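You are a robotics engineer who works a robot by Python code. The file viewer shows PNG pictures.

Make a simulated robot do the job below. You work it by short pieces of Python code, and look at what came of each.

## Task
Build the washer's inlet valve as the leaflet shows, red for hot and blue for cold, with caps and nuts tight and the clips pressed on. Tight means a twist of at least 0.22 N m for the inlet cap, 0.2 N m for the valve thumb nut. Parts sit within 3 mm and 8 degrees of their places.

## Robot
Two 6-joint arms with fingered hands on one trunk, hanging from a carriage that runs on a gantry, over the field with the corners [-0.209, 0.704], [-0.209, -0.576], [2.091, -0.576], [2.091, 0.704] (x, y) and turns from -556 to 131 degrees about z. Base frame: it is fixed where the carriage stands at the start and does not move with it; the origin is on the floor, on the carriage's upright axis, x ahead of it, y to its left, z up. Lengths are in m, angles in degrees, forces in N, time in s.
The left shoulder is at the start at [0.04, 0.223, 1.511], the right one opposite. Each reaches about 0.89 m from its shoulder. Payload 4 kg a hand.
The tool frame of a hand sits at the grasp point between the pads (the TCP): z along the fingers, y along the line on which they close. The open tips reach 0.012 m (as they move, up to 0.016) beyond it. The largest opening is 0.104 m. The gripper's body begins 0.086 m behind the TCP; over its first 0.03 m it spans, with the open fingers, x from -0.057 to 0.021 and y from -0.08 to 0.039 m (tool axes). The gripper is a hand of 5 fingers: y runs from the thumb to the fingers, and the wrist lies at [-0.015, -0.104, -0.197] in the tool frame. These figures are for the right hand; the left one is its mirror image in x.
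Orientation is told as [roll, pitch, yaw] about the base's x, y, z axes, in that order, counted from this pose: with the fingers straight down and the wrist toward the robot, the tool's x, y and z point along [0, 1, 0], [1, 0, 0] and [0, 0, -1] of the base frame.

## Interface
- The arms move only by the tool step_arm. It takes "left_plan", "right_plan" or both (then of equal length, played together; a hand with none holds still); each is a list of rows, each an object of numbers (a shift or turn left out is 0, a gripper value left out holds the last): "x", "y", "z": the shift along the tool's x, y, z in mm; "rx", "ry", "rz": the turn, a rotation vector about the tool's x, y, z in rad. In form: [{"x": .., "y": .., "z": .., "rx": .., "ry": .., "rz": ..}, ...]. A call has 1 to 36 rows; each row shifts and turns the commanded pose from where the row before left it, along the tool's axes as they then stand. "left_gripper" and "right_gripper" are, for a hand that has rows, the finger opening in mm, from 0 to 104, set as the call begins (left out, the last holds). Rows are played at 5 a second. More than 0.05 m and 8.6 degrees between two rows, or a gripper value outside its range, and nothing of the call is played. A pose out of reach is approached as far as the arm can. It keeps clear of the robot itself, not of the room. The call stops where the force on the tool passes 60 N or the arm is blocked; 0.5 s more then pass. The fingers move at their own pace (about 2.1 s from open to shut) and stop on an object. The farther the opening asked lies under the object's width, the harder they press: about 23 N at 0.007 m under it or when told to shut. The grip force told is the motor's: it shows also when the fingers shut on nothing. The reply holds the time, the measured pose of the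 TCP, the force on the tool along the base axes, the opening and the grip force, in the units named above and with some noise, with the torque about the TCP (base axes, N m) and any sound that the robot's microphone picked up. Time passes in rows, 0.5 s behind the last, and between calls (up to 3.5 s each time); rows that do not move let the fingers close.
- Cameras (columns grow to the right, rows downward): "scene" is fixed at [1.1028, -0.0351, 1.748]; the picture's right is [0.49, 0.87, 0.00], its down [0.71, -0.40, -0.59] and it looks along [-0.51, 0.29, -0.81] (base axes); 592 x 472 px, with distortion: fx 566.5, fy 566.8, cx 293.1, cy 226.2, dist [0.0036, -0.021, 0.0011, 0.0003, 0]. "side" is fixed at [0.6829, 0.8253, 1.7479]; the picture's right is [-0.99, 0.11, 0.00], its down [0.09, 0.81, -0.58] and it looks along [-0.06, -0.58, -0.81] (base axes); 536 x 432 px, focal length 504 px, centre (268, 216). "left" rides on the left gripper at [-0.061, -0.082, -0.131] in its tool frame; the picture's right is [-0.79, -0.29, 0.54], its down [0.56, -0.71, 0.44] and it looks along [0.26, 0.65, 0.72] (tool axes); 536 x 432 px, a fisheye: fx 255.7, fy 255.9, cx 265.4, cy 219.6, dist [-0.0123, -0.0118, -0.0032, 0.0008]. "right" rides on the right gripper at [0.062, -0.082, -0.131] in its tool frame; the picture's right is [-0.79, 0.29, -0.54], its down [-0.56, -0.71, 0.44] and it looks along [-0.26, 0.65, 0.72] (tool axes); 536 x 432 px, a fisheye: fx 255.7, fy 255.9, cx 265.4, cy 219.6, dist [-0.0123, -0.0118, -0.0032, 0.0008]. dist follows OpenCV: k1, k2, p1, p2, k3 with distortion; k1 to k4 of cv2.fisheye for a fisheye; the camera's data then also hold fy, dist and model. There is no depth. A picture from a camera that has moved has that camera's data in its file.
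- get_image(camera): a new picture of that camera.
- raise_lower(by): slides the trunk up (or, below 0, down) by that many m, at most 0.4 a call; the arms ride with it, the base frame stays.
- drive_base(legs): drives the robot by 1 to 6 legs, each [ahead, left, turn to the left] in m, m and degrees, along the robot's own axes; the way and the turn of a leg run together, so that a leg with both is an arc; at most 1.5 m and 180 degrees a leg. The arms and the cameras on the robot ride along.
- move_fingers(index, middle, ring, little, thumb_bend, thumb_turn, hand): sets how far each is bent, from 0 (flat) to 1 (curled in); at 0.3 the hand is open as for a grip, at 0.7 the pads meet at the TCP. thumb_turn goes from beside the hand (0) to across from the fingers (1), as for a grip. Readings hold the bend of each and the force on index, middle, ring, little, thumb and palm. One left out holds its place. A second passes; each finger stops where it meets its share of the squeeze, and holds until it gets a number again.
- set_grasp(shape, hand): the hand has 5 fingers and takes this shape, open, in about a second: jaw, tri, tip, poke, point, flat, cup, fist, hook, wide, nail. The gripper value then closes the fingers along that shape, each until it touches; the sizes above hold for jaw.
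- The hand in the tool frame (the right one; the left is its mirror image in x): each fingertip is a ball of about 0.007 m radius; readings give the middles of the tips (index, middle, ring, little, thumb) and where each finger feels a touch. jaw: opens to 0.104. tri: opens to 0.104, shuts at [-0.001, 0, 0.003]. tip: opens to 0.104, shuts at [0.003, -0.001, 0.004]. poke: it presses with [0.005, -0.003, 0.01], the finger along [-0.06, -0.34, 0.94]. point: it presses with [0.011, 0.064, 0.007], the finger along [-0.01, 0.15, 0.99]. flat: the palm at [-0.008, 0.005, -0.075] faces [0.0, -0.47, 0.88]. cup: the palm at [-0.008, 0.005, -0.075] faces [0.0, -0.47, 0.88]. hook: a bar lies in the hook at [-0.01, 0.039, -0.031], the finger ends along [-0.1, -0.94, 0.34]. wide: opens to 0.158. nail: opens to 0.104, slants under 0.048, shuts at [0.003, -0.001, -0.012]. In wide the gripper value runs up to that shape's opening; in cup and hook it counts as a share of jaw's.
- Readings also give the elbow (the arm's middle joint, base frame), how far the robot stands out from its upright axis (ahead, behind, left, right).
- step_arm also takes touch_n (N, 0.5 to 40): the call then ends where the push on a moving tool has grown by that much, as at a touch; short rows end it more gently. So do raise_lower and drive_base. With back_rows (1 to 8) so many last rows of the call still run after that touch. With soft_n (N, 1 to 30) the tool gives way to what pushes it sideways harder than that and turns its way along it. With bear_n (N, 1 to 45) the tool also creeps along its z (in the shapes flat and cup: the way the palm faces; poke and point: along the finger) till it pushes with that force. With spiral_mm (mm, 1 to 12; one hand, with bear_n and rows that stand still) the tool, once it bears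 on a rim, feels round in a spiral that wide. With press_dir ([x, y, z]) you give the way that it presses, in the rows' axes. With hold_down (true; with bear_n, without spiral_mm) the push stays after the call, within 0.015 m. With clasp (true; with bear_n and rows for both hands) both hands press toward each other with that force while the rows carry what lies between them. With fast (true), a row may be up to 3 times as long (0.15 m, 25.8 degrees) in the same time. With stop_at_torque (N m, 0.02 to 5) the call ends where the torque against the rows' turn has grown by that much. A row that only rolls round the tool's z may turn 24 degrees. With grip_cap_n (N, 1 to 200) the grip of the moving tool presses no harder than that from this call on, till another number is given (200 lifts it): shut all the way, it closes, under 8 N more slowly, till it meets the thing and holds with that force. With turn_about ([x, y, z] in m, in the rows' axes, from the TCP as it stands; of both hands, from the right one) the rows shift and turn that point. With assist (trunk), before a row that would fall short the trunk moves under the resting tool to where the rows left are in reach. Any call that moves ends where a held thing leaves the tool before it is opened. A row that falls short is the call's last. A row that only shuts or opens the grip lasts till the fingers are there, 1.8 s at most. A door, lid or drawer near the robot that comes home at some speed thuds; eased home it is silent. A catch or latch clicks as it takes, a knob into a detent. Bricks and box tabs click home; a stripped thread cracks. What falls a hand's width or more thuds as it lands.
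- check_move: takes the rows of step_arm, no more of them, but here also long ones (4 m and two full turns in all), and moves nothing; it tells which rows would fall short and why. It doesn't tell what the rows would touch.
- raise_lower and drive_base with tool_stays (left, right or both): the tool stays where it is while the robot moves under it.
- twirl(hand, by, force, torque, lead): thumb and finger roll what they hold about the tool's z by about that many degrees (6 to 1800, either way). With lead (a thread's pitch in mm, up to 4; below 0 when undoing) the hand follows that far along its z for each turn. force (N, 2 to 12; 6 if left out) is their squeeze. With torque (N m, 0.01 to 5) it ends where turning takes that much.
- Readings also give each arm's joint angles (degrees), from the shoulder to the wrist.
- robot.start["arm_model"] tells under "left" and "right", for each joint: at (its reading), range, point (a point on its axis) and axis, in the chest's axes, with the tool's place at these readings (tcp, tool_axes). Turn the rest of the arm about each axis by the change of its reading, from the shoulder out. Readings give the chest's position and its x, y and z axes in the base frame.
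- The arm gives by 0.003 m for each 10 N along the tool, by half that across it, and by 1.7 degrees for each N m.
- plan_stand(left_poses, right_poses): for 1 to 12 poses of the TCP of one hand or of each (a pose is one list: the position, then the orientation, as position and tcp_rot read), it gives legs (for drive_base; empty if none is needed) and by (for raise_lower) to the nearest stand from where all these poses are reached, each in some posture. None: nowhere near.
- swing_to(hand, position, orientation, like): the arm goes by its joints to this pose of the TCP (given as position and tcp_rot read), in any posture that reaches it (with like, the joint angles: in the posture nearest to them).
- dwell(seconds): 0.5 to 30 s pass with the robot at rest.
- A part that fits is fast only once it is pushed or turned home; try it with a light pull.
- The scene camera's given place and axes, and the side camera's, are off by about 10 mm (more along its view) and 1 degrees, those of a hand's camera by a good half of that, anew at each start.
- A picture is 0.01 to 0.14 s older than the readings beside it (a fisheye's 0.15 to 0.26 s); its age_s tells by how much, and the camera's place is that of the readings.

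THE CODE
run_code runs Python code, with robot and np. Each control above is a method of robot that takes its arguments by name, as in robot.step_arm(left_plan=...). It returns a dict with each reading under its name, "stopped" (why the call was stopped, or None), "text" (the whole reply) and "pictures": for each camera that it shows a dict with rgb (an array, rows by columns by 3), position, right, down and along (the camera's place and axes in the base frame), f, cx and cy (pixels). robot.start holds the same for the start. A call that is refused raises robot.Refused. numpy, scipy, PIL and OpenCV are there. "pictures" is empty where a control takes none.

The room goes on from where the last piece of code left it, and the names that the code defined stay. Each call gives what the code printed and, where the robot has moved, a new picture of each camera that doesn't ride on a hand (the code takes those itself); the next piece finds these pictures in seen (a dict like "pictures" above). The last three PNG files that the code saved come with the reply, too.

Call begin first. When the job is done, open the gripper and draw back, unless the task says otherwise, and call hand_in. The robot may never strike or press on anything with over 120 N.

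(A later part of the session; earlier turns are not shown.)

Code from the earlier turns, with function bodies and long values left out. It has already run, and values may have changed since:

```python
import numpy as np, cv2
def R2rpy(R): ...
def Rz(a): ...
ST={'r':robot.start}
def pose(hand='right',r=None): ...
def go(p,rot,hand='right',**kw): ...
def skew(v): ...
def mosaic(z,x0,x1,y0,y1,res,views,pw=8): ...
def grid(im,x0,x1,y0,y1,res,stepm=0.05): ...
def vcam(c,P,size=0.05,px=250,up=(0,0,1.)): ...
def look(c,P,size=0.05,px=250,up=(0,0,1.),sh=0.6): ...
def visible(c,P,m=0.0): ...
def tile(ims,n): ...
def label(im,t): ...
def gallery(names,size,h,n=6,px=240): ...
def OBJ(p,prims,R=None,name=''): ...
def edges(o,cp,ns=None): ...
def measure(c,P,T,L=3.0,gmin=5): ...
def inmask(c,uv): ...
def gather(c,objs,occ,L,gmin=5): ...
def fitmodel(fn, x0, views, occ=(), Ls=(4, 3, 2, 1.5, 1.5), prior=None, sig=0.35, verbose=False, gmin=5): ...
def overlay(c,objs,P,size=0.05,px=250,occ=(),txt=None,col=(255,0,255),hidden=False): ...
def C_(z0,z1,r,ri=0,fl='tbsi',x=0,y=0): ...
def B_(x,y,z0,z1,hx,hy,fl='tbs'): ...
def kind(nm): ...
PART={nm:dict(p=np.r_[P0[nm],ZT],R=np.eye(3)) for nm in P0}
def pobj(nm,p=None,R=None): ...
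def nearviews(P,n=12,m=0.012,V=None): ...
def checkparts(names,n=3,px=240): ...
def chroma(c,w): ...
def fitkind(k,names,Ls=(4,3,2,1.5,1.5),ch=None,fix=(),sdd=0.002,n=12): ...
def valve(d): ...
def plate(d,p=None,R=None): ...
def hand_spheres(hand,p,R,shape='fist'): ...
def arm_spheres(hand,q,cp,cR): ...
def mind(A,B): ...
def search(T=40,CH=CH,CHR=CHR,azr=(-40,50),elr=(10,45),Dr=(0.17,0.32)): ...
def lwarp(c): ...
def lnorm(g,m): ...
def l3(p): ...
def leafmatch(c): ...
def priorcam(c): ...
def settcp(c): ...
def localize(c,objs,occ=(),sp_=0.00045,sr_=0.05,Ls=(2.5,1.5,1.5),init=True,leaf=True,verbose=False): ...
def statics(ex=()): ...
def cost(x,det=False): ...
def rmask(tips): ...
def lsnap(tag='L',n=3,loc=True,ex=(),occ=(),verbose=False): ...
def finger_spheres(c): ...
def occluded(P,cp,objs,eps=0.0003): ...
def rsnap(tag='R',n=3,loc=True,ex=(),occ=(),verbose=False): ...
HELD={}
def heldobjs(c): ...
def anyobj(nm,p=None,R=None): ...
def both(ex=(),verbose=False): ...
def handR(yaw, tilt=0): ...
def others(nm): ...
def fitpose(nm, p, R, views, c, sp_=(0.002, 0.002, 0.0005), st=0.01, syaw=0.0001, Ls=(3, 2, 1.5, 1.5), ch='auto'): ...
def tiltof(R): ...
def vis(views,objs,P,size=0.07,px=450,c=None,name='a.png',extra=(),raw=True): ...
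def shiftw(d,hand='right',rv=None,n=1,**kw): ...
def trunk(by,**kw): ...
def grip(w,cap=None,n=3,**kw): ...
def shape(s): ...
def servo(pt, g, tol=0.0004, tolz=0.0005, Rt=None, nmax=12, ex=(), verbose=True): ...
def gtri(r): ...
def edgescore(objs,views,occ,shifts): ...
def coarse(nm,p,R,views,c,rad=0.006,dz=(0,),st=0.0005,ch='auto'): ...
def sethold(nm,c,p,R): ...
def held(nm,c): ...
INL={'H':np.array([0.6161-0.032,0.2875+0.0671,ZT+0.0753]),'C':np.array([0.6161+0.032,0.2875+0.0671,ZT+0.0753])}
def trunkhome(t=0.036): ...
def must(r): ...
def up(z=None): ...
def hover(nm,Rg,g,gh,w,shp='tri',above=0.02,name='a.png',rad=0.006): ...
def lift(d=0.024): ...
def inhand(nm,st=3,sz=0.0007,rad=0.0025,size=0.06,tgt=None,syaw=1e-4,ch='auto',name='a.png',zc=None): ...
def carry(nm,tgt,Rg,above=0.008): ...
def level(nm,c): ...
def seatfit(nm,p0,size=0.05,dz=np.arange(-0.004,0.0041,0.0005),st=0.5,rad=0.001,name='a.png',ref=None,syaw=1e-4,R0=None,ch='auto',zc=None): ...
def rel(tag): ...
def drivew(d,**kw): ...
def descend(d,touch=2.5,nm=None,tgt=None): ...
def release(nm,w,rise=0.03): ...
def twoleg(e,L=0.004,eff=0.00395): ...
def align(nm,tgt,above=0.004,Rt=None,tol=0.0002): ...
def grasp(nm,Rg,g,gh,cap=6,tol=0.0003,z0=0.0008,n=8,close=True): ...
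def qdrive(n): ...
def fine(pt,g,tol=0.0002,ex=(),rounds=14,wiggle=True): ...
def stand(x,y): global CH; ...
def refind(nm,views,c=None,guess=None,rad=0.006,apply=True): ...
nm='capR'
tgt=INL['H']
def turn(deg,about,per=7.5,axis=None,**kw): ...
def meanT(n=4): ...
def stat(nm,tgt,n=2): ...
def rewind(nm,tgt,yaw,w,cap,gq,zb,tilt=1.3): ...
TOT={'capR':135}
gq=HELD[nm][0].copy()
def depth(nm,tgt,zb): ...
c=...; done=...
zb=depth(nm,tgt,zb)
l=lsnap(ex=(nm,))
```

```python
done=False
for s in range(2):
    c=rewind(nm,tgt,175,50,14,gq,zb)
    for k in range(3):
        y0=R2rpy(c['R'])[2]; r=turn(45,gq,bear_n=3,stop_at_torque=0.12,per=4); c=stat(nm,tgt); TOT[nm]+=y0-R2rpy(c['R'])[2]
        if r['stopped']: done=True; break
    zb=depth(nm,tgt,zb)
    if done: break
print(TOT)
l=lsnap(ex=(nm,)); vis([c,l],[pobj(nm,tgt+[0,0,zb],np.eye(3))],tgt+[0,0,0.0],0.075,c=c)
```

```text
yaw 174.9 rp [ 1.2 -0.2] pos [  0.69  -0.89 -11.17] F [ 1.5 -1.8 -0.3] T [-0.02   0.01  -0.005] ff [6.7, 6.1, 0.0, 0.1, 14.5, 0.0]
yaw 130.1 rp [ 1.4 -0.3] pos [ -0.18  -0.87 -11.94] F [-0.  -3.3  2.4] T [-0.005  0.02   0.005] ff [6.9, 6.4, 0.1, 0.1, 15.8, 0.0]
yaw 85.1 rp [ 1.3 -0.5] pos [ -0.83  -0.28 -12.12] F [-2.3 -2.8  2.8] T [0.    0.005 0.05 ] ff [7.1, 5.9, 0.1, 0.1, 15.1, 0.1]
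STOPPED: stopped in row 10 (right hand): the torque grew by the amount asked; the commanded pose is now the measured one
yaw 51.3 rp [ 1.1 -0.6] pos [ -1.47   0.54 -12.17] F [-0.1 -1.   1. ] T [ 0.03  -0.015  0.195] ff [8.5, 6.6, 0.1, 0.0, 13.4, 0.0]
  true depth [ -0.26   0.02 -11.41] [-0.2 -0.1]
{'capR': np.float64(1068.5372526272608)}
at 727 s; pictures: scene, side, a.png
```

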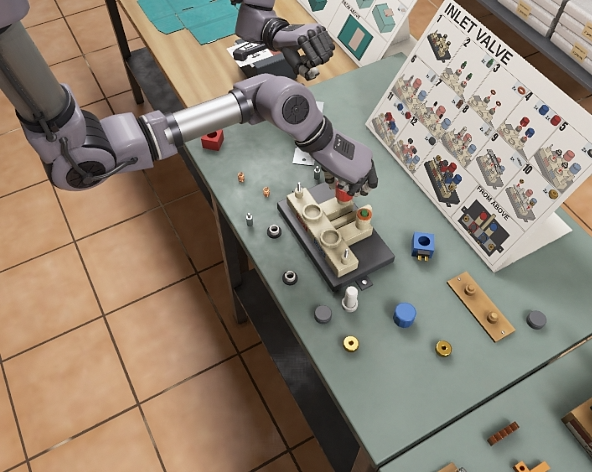

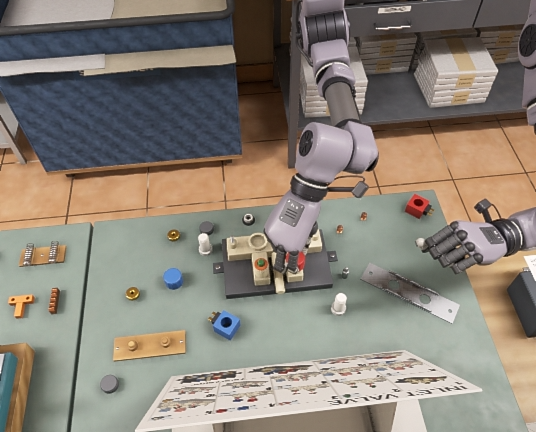

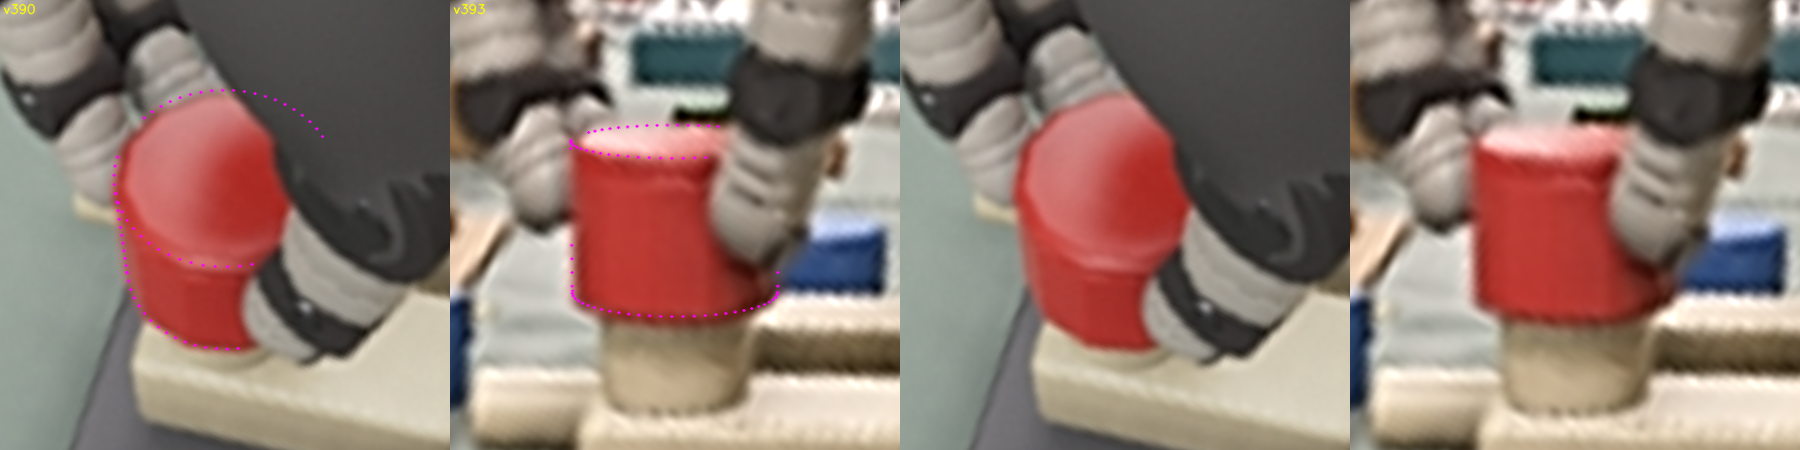

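```python
def tighten(gq,goal,stepd=2.0,nmax=15,n=4):
    for k in range(nmax):
        r=turn(stepd,gq,per=1.0); T,F=meanT(n); p,R=pose(); Tz=T[2]-np.cross(R@gq,F)[2]
        print('yaw %.1f'%ST['r']['right_tcp_rot'][2],'Tz %.3f'%Tz,'F',np.round(F,1),'ff',ST['r']['right_finger forces'])
        if Tz>=goal or r['stopped']: break
    return Tz
tighten(gq,0.31,nmax=8)
c,l=both(); vis([c,l],[pobj(nm,tgt+[0,0,zb],np.eye(3))],tgt+[0,0,0.0],0.075,c=c)
```

```text
yaw 49.5 Tz 0.211 F [-3.  -1.5  0.4] ff [8.6, 5.7, 0.1, 0.0, 14.5, 0.1]
yaw 47.3 Tz 0.222 F [-1.6 -2.7  0.7] ff [8.0, 6.0, 0.0, 0.0, 14.3, 0.0]
yaw 45.5 Tz 0.232 F [-0.7 -0.7  0.7] ff [8.8, 6.7, 0.0, 0.0, 13.1, 0.0]
yaw 43.4 Tz 0.255 F [-2.5  1.   0.7] ff [9.5, 6.5, 0.0, 0.0, 13.5, 0.0]
yaw 41.4 Tz 0.257 F [ 0.1 -0.3  0.2] ff [8.6, 7.5, 0.0, 0.0, 13.1, 0.0]
yaw 39.6 Tz 0.276 F [-0.9 -2.3  1. ] ff [8.4, 7.0, 0.0, 0.0, 14.0, 0.0]
yaw 37.6 Tz 0.257 F [-0.7 -0.9  0.1] ff [8.5, 7.8, 0.1, 0.0, 14.4, 0.1]
yaw 35.8 Tz 0.282 F [-2.8 -0.9  0.6] ff [8.0, 7.0, 0.0, 0.2, 14.6, 0.0]
at 749 s; pictures: scene, side, a.png
```

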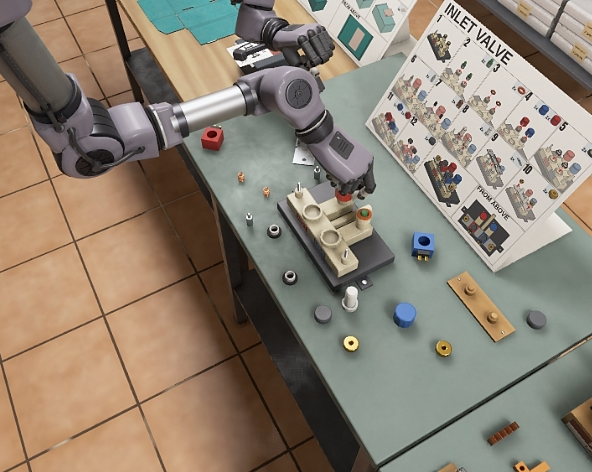

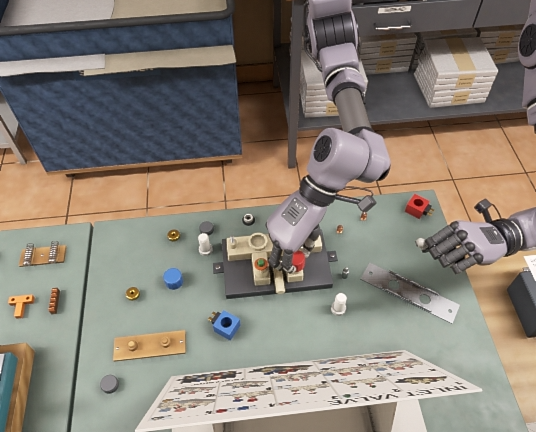

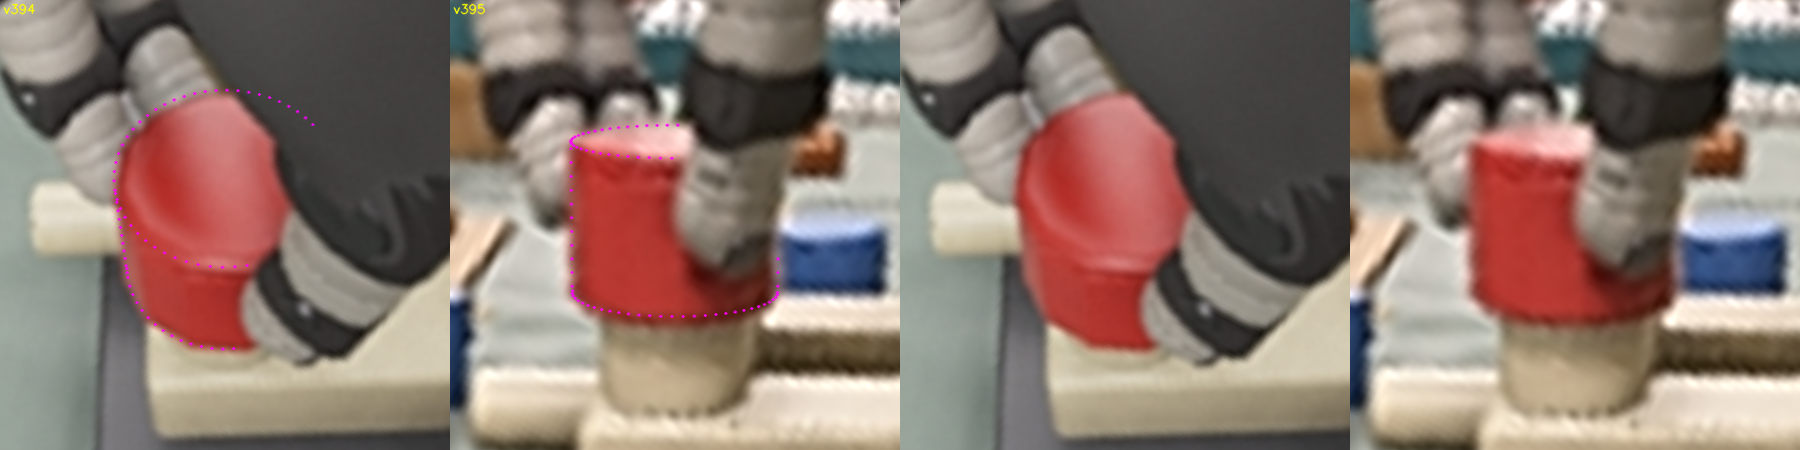

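```python
grip(0,cap=18,n=3); tighten(gq,0.325,nmax=5,n=6)
turn(-3,gq,per=1.5); T,F=meanT(2); print(T,F)
grip(50,n=5); HELD.clear(); PART[nm]['p']=tgt+[0,0,zb]; PART[nm]['R']=np.eye(3)
shiftw([0,0,0.03],n=3); trunkhome(); up()
must(go([0.60,0.36,1.0],handR(100,0))); c,l,p,R=seatfit(nm,tgt+[0,0,zb],size=0.09,ref=tgt,dz=(-0.001,0,0.001))
```

```text
yaw 33.5 Tz 0.321 F [-0.4 -0.4  0.2] ff [10.8, 9.0, 0.1, 0.1, 17.1, 0.1]
yaw 31.6 Tz 0.321 F [-1.6 -2.   1.1] ff [10.4, 8.7, 0.1, 0.0, 17.9, 0.0]
yaw 29.7 Tz 0.334 F [-2.3  0.7  0.1] ff [11.6, 8.7, 0.0, 0.0, 17.7, 0.0]
[ 0.005 -0.025  0.24 ] [-0.66 -0.79  0.14]
capR seat offset [ -0.14  -0.43 -11.58] tilt [ 0.3 -0. ] n 223 rms 0.31
at 770 s; pictures: scene, side, a.png
```

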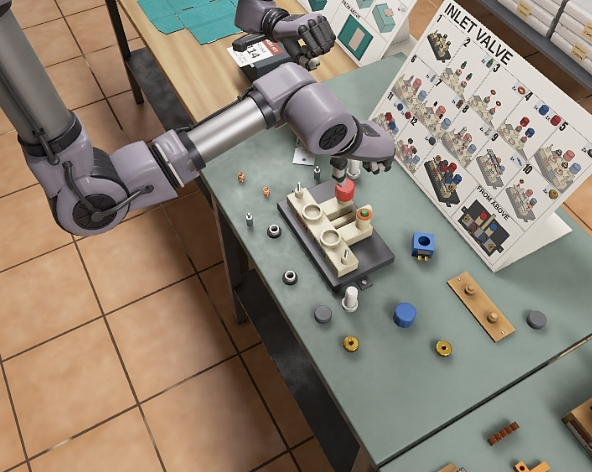

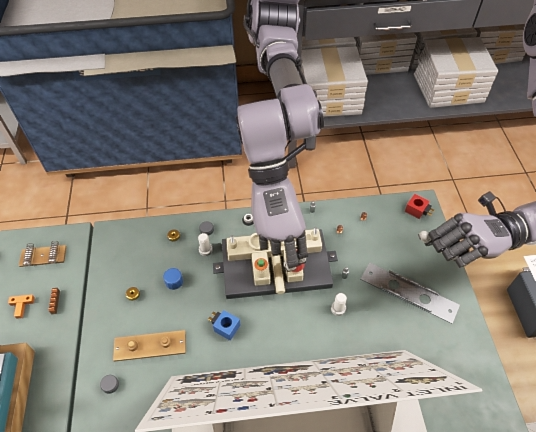

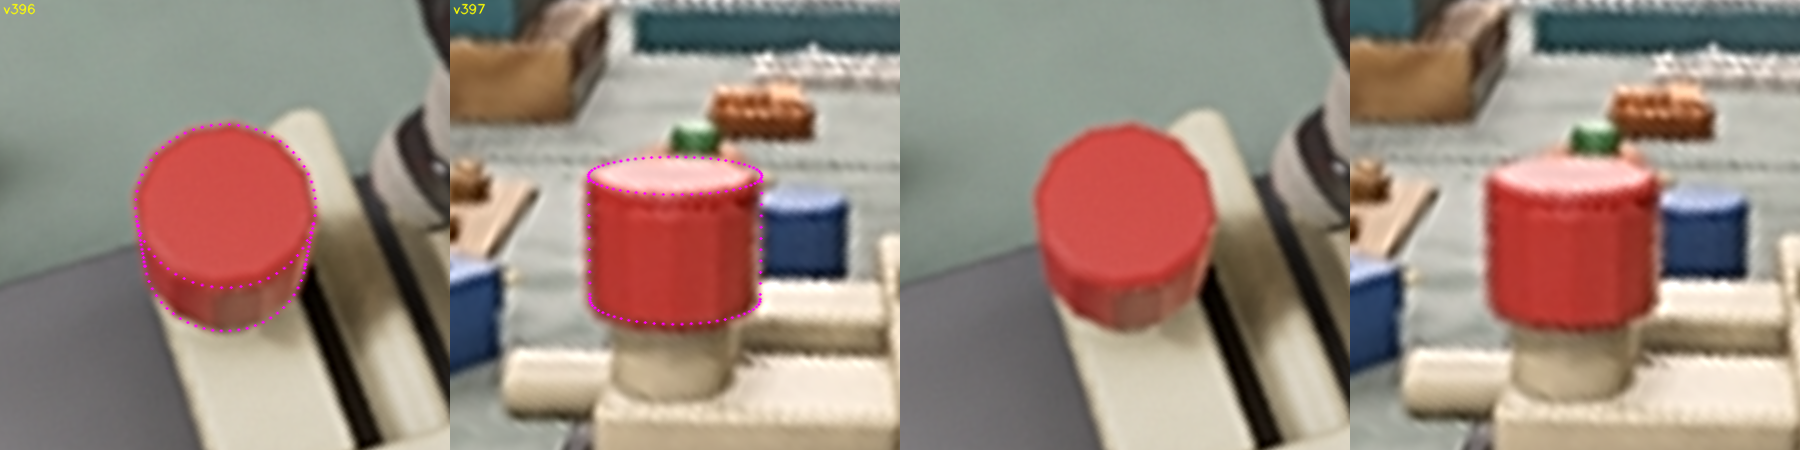

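```python
stand(0.345,-0.115); nm='capB'; Rg=handR(100,1.3); g=np.array([-0.002,-0.001,0.0034])
c,l,inf=hover(nm,Rg,g,0.018,48,'tri',above=0.03,name='b.png')
if inf['moved']<0.001 and inf['n']>40:
    grasp(nm,Rg,g,0.018,cap=10,z0=0.0); lift()
    tgt=INL['C']+[0,0,0.011]; Rp=handR(110,1.3)
    carry(nm,tgt,Rp,0.007); c,l,p,R=inhand(nm,st=1.5,tgt=tgt,size=0.075,zc=0.003,rad=0.003); print(HELD[nm][0])
```

```text
capB at [0.8217 0.3309] moved [-0.  -0.2] n 81 rms 0.17
fine [[-0.88, 0.26], [-0.67, 0.91], [0.47, -0.19]] -> [ 0.47 -0.19 -3.23]
right p [0.8192, 0.3323, 0.8818] rot [-0.2, -1.6, 100.2] F [-0.2, -2.0, 0.6] T [-0.01, -0.02, -0.04] w 0.0269 gf 10.0 ff [3.4, 5.1, 0.0, 0.0, 8.9, 0.0] q [0.8, 28.5, 0.0, 71.2, 49.1, -39.1, -31.1]
grasp pt err [ 0.27 -0.09 -0.22]
right p [0.8172, 0.3293, 1.0005] rot [-0.1, -1.6, 100.4] F [-0.2, 0.0, 0.1] T [0.02, 0.01, 0.0] w 0.0262 gf 10.0 ff [3.2, 5.5, 0.0, 0.1, 9.2, 0.0] q [-8.6, 40.1, 0.0, 96.3, 45.0, -47.9, -8.8]
inhand d [ 0.34 -0.34  1.39] tilt [0.3 0.7] sd [0.09 0.15 0.16 0.45 0.4  0.  ] n 134 rms 0.29 to tgt [ 0.75 -0.49  9.46]
[-0.0024 -0.002   0.0202]
at 791 s; pictures: scene, side, b.png, a.png
```

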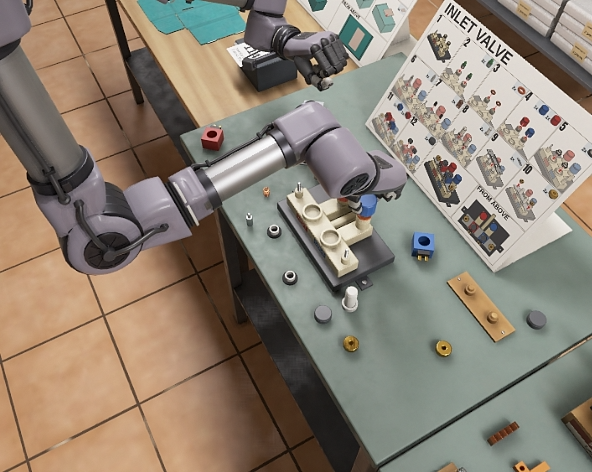

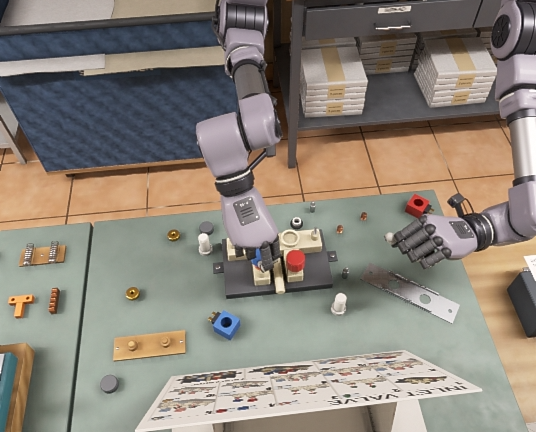

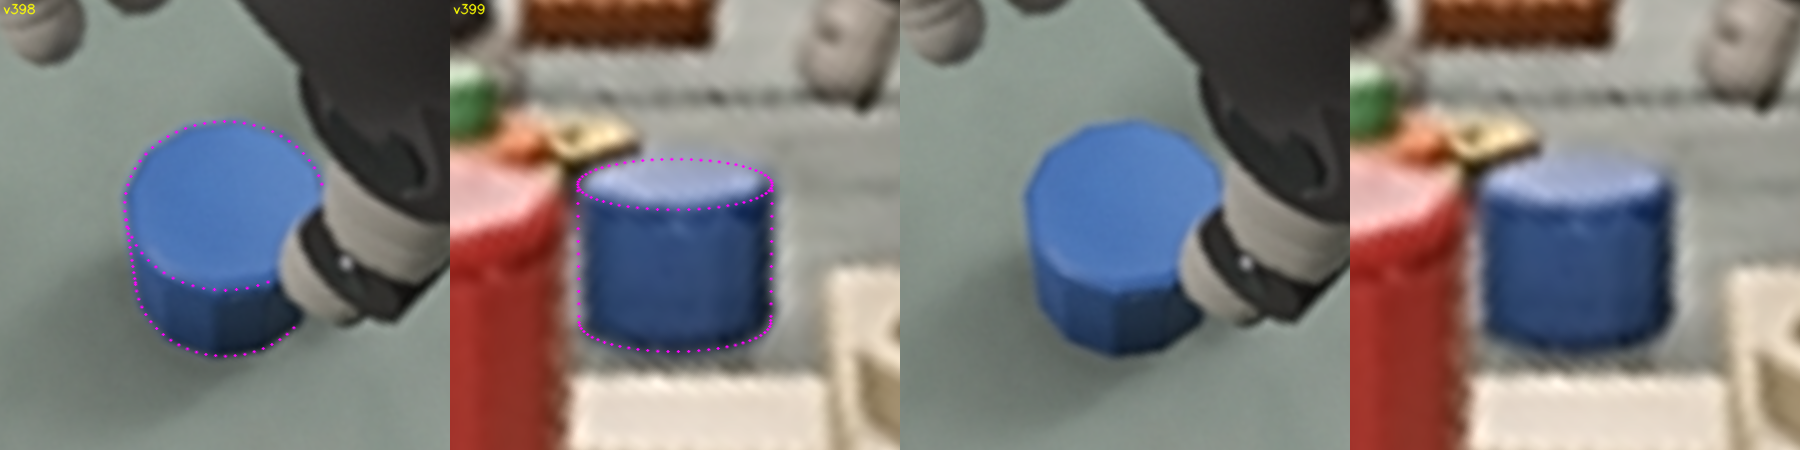

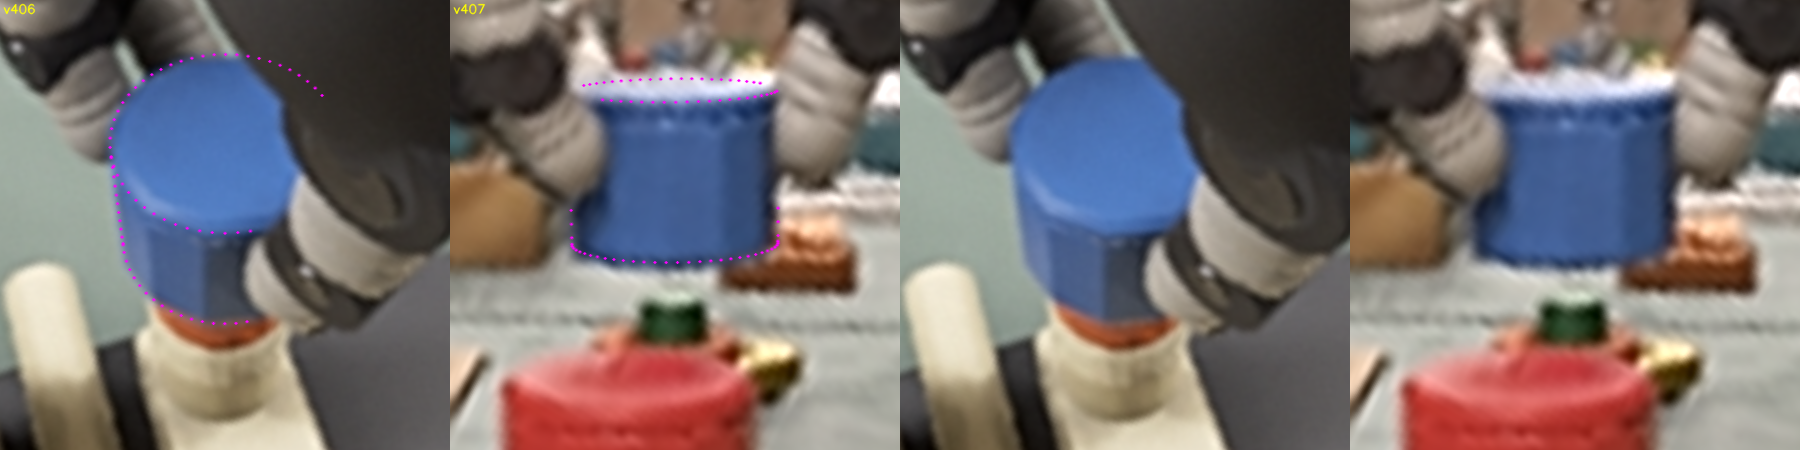

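```python
Rp=Rz(35)@c['R']; must(go(tgt+[0,0,0.007]-Rp@HELD[nm][0],Rp)); h0=HELD[nm][0].copy()
c,l,p,R=inhand(nm,st=1,tgt=tgt,size=0.075,zc=0.003,rad=0,name='b.png'); print(HELD[nm][0])
HELD[nm]=((h0+HELD[nm][0])/2,HELD[nm][1]); tgt=INL['C']; gq=HELD[nm][0].copy()
c=fine(tgt+[0,0,0.016]+[0.0001,0.0001,0],gq,tol=0.0002)
c=descend(held(nm,c)[0][2]-tgt[2]-0.005,2.5,nm,tgt)
c=descend(0.014,2.5,nm,tgt)
if (held(nm,c)[0]-tgt)[2]<-0.004:
    for k in range(3):
        r=turn(40,gq,bear_n=4,stop_at_torque=0.15); c=stat(nm,tgt)
        if r['stopped']: break
    TOT[nm]=120
l=lsnap(ex=(nm,)); vis([c,l],[pobj(nm,*held(nm,c))],tgt+[0,0,0.0],0.075,c=c)
```

```text
inhand d [-0.11  0.34 -0.61] tilt [-0.1  1.2] sd [0.12 0.13 0.16 0.41 0.48 0.  ] n 124 rms 0.28 to tgt [-0.3  -1.49  9.3 ]
[-0.0026 -0.0018  0.0208]
fine [[0.39, 1.8], [0.47, 1.77], [-0.36, 0.49], [0.09, -0.87], [0.05, -0.25], [-1.83, -1.49], [-0.36, -2.19], [-0.84, -3.13], [0.19, -0.07]] -> [ 0.19 -0.07 -5.12]
F [0.03, -0.17, -0.32] ff [2.9, 6.2, 0.0, 0.1, 9.4, 0.0] bottom-tgt [-0.19  0.17  4.92]
STOPPED: the force on the tool changed by as much as was asked; the commanded pose is now the measured one
F [0.33, -1.17, 1.34] ff [3.0, 6.0, 0.0, 0.0, 9.6, 0.1] bottom-tgt [-0.01 -0.57 -5.61]
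yaw 105.6 rp [ 0.2 -1.5] pos [-0.48 -0.13 -6.05] F [-1.2 -2.4  2.6] T [0.04  0.035 0.045] ff [3.5, 5.1, 0.1, 0.0, 9.7, 0.0]
yaw 65.3 rp [ 0.  -1.5] pos [-0.7   0.01 -6.57] F [-0.6 -0.7  2.4] T [ 0.025 -0.03   0.015] ff [3.1, 6.0, 0.0, 0.0, 9.2, 0.1]
yaw 25.6 rp [ 0.3 -1.2] pos [-0.42  0.14 -6.97] F [-0.6 -0.6  3.2] T [-0.015 -0.02   0.01 ] ff [3.1, 6.3, 0.0, 0.0, 9.9, 0.0]
at 816 s; pictures: scene, side, b.png, a.png
```

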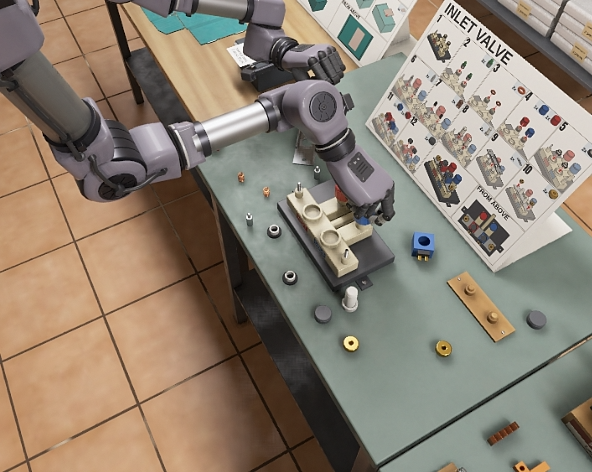

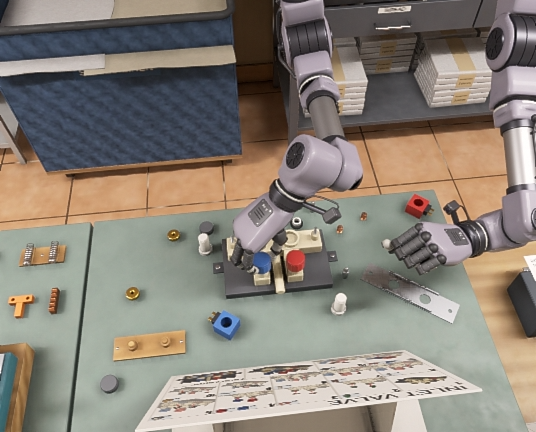

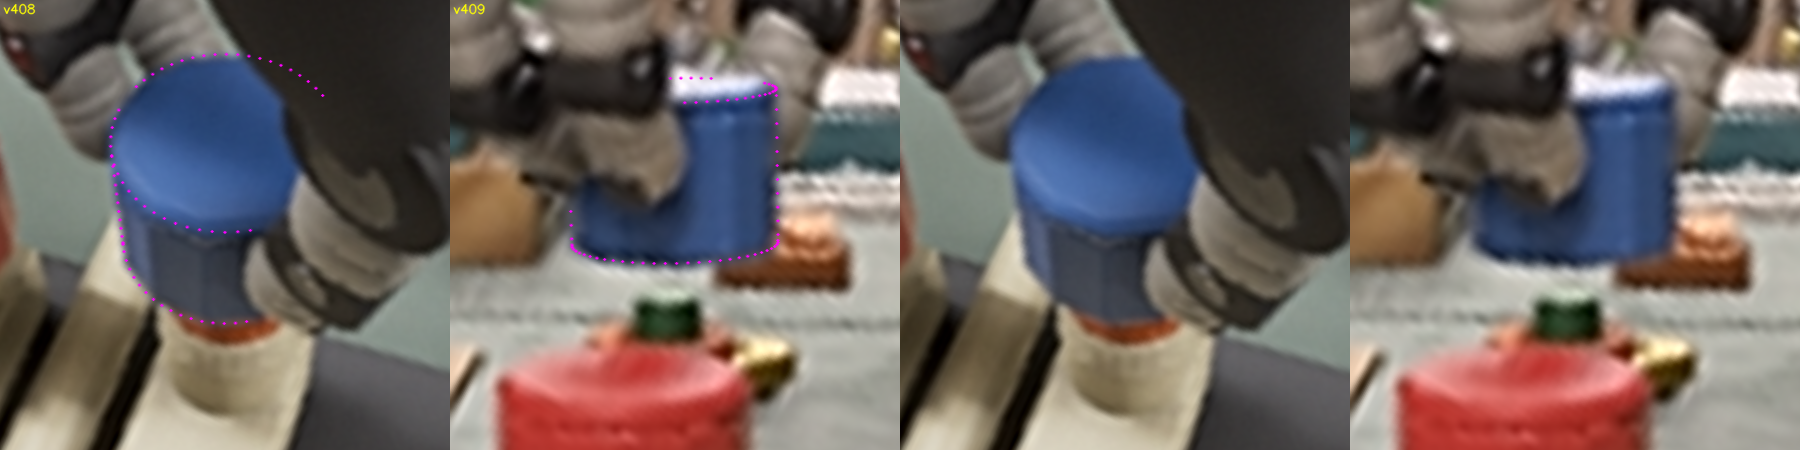

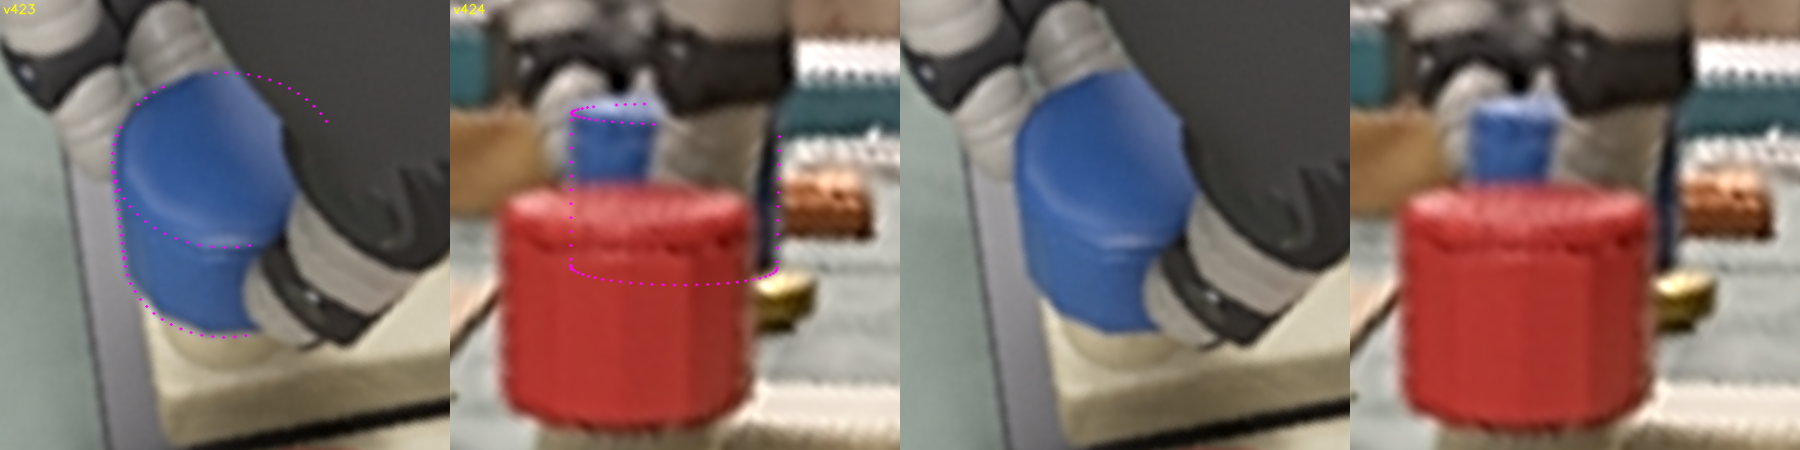

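```python
zb=-0.0063; done=False; gq=np.array([-0.0024,-0.002,0.0205]); HELD[nm]=(gq,HELD[nm][1])
for s in range(9):
    c=rewind(nm,tgt,145,49,14,gq,zb)
    y0=R2rpy(c['R'])[2]; r=turn(120,gq,bear_n=3,stop_at_torque=0.12,per=6 if TOT[nm]<850 else 3.5); c=stat(nm,tgt); TOT[nm]+=y0-R2rpy(c['R'])[2]
    zb=depth(nm,tgt,zb-0.0007)
    if r['stopped']: break
print(TOT)
l=lsnap(ex=(nm,)); vis([c,l],[pobj(nm,tgt+[0,0,zb],np.eye(3))],tgt+[0,0,0.0],0.075,c=c)
```

```text
yaw 144.5 rp [ 0.3 -0.9] pos [ 0.11  0.27 -6.35] F [ 0.6  1.2 -0.1] T [ 0.015 -0.015 -0.055] ff [6.6, 7.3, 0.1, 0.1, 13.3, 0.0]
yaw 24.7 rp [ 0.3 -1.3] pos [ 0.48 -0.78 -7.57] F [ 0.2 -3.7  3.2] T [-0.005  0.025  0.035] ff [7.6, 6.7, 0.1, 0.1, 14.9, 0.1]
  true depth [-0.16 -0.04 -6.71] [-0.2 -0.3]
yaw 144.6 rp [ 0.1 -1.2] pos [-0.54 -0.7  -7.71] F [-1.1 -1.9 -0.1] T [-0.025  0.01  -0.05 ] ff [6.9, 6.4, 0.1, 0.0, 13.1, 0.0]
yaw 25.0 rp [ 0.1 -1.5] pos [-0.14  0.81 -8.72] F [0.7 1.  2.4] T [-0.01  -0.005  0.055] ff [8.1, 6.4, 0.0, 0.0, 11.4, 0.0]
  true depth [-0.19 -0.22 -7.49] [-0.1 -0.1]
yaw 145.0 rp [ 0.2 -1.3] pos [-0.08 -0.32 -8.48] F [-1.  -1.2  0. ] T [-0.01   0.005  0.025] ff [7.2, 6.3, 0.1, 0.0, 13.9, 0.0]
yaw 24.8 rp [ 0.3 -1.4] pos [-0.28  0.62 -9.72] F [-1.1 -0.5  3. ] T [0.01  0.    0.025] ff [7.0, 7.3, 0.0, 0.0, 14.8, 0.0]
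  true depth [-0.16 -0.13 -8.15] [-0.1 -0.1]
yaw 145.1 rp [ 0.2 -1. ] pos [-0.2   0.16 -8.76] F [0.2 0.8 0. ] T [-0.005 -0.01  -0.03 ] ff [6.2, 6.8, 0.1, 0.1, 12.6, 0.1]
yaw 24.8 rp [ 0.3 -0.9] pos [  0.19  -0.82 -10.01] F [ 1.7 -1.6  2.9] T [0. 0. 0.] ff [6.6, 8.1, 0.0, 0.1, 12.6, 0.1]
  true depth [-0.17 -0.11 -8.85] [-0.2 -0.2]
yaw 144.8 rp [-0.1 -0.7] pos [ 0.07 -0.68 -9.75] F [-0.3 -0.5 -0.2] T [-0.015 -0.015 -0.01 ] ff [4.3, 3.9, 0.0, 0.0, 8.1, 0.0]
yaw 25.0 rp [ 0.1 -0.4] pos [ -0.25   0.1  -11.12] F [-2.  -0.1  3.6] T [-0.01   0.015  0.035] ff [7.0, 5.0, 0.0, 0.1, 12.0, 0.1]
  true depth [-0.2  -0.14 -9.52] [-0.2 -0. ]
yaw 144.7 rp [-0.1 -0.4] pos [  0.47  -0.82 -10.13] F [ 0.8 -1.8 -0.2] T [-0.005  0.015  0.03 ] ff [5.3, 5.7, 0.0, 0.0, 13.0, 0.0]
yaw 24.7 rp [-0.  -0.4] pos [ -0.81   0.33 -11.41] F [-1.7  0.4  3. ] T [0.015 0.025 0.035] ff [5.6, 6.4, 0.0, 0.0, 13.3, 0.0]
  true depth [ -0.2   -0.21 -10.21] [-0.1  0. ]
yaw 144.7 rp [-0.2 -0.7] pos [  0.19   0.15 -10.8 ] F [-0.9  3.1 -0.4] T [0.01 0.   0.  ] ff [8.6, 6.5, 0.0, 0.1, 12.3, 0.0]
yaw 25.0 rp [-0.4 -0.9] pos [  0.78  -0.79 -12.15] F [-0.5 -0.7  3.3] T [0.03  0.04  0.045] ff [8.5, 5.7, 0.0, 0.0, 13.7, 0.1]
  true depth [ -0.17  -0.21 -10.93] [-0.3 -0.1]
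yaw 144.8 rp [-0.7 -1. ] pos [ -0.29  -0.26 -10.54] F [-0.4 -1.1  0.3] T [ 0.025 -0.005 -0.025] ff [6.7, 7.5, 0.0, 0.0, 14.3, 0.0]
STOPPED: stopped in row 30 (right hand): the torque grew by the amount asked; the commanded pose is now the measured one
yaw 44.8 rp [-1.  -1.1] pos [ -0.19   0.67 -11.53] F [-0.   0.   0.7] T [ 0.015 -0.03   0.08 ] ff [7.4, 7.7, 0.0, 0.1, 13.3, 0.0]
  true depth [ -0.12  -0.04 -11.41] [-0.4 -0.1]
{'capR': np.float64(1068.5372526272608), 'capB': np.float64(1059.4716797646984)}
at 980 s; pictures: scene, side, a.png
```

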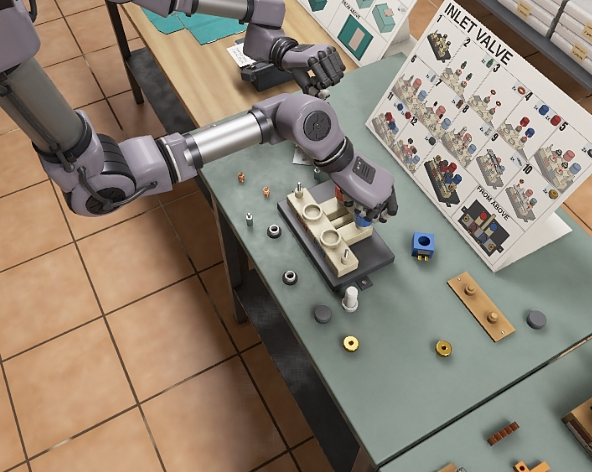

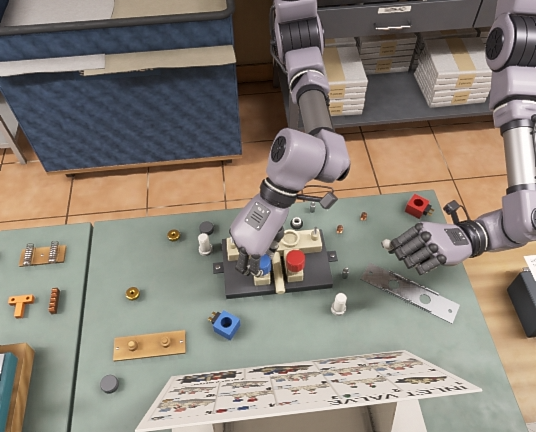

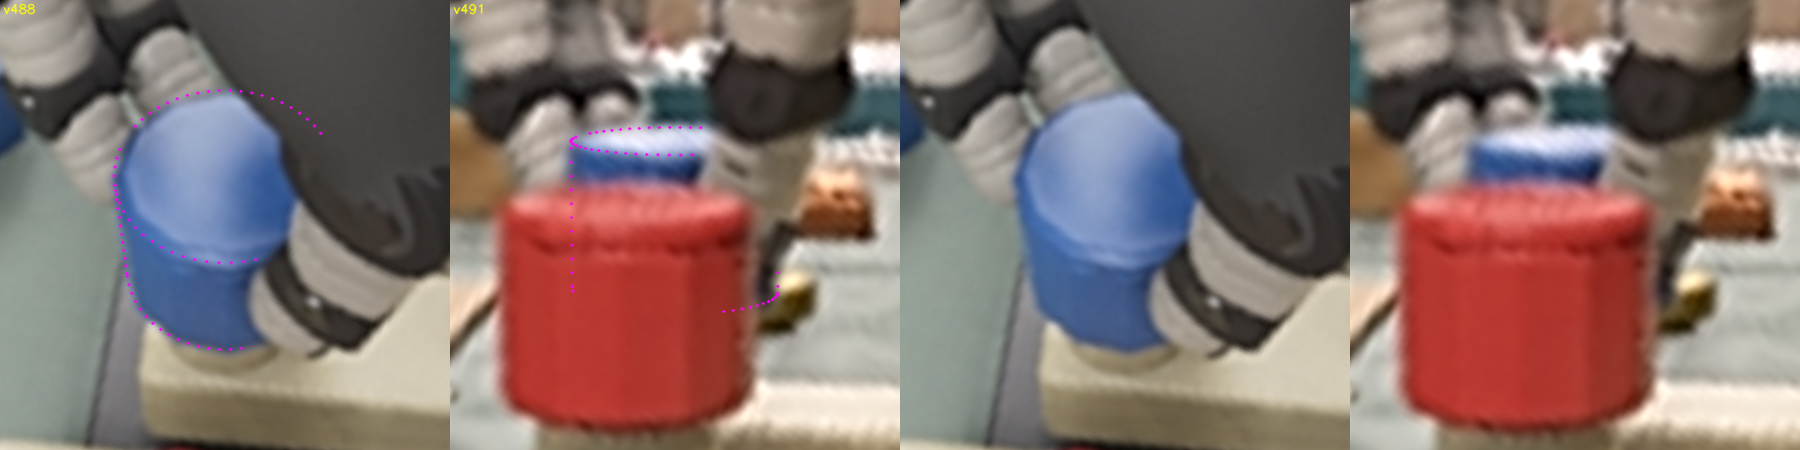

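```python
c=rewind(nm,tgt,115,49,18,gq,zb)
tighten(gq,0.24,stepd=3,nmax=14,n=3); Tz=tighten(gq,0.325,stepd=2,nmax=12,n=5)
turn(-3,gq,per=1.5)
grip(49,n=5); HELD.clear(); PART[nm]['p']=tgt+[0,0,zb]; PART[nm]['R']=np.eye(3)
shiftw([0,0,0.03],n=3); trunkhome(); up()
must(go([0.67,0.35,1.0],handR(100,0))); c,l,p,R=seatfit(nm,tgt+[0,0,zb],size=0.09,ref=tgt,dz=(-0.001,0,0.001))
for n_,k_ in (('capR','H'),('capB','C')): PART[n_]['p'][:2]=INL[k_][:2]; PART[n_]['R']=np.eye(3)
```

```text
yaw 114.9 rp [-1.1 -1.2] pos [  0.36  -0.29 -10.72] F [-0.1  0.5 -0.1] T [0.   0.02 0.  ] ff [9.5, 7.5, 0.0, 0.1, 16.3, 0.0]
yaw 112.0 Tz 0.089 F [-0.8 -1.8 -0.2] ff [9.1, 6.1, 0.0, 0.1, 17.5, 0.1]
yaw 109.3 Tz 0.132 F [-2.1 -1.3  0.2] ff [10.2, 5.5, 0.0, 0.1, 17.5, 0.0]
yaw 106.2 Tz 0.154 F [-1.9 -1.7  0.7] ff [9.8, 5.8, 0.0, 0.0, 17.7, 0.1]
yaw 103.4 Tz 0.178 F [-3.1 -0.6  0.4] ff [10.3, 6.0, 0.1, 0.1, 17.2, 0.0]
yaw 100.3 Tz 0.175 F [-2.2 -0.8  0.6] ff [10.3, 6.0, 0.1, 0.1, 17.4, 0.0]
yaw 97.3 Tz 0.215 F [-0.6 -0.3  0.2] ff [9.5, 6.6, 0.1, 0.0, 17.0, 0.0]
yaw 94.2 Tz 0.215 F [-3.  -1.2  0.8] ff [10.0, 5.4, 0.0, 0.0, 17.0, 0.1]
yaw 91.4 Tz 0.259 F [-2.1  0.3  0.3] ff [10.7, 6.0, 0.0, 0.0, 16.9, 0.1]
yaw 89.3 Tz 0.193 F [-1.8 -2.2  1.1] ff [9.8, 5.3, 0.0, 0.0, 17.9, 0.1]
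yaw 87.3 Tz 0.287 F [-4.  -4.2  4. ] ff [10.0, 4.7, 0.0, 0.0, 19.4, 0.1]
yaw 85.4 Tz 0.271 F [-1.6 -2.9  1.7] ff [10.0, 6.0, 0.0, 0.1, 19.0, 0.0]
yaw 83.5 Tz 0.280 F [-1.6 -2.5  1. ] ff [10.4, 5.5, 0.0, 0.0, 18.9, 0.0]
yaw 81.7 Tz 0.293 F [-2.2 -2.6  1.3] ff [10.4, 5.3, 0.1, 0.1, 18.9, 0.0]
yaw 79.6 Tz 0.319 F [-0.7 -2.1  0.7] ff [10.3, 5.8, 0.0, 0.0, 18.8, 0.1]
yaw 77.5 Tz 0.309 F [ 0.6 -3.7  1. ] ff [9.5, 6.1, 0.0, 0.1, 18.8, 0.1]
yaw 75.7 Tz 0.341 F [-1.2 -2.9  1. ] ff [9.8, 5.4, 0.0, 0.0, 18.9, 0.0]
capB seat offset [ -0.36  -0.43 -11.49] tilt [0.5 0.1] n 194 rms 0.24
at 1045 s; pictures: scene, side, a.png
```

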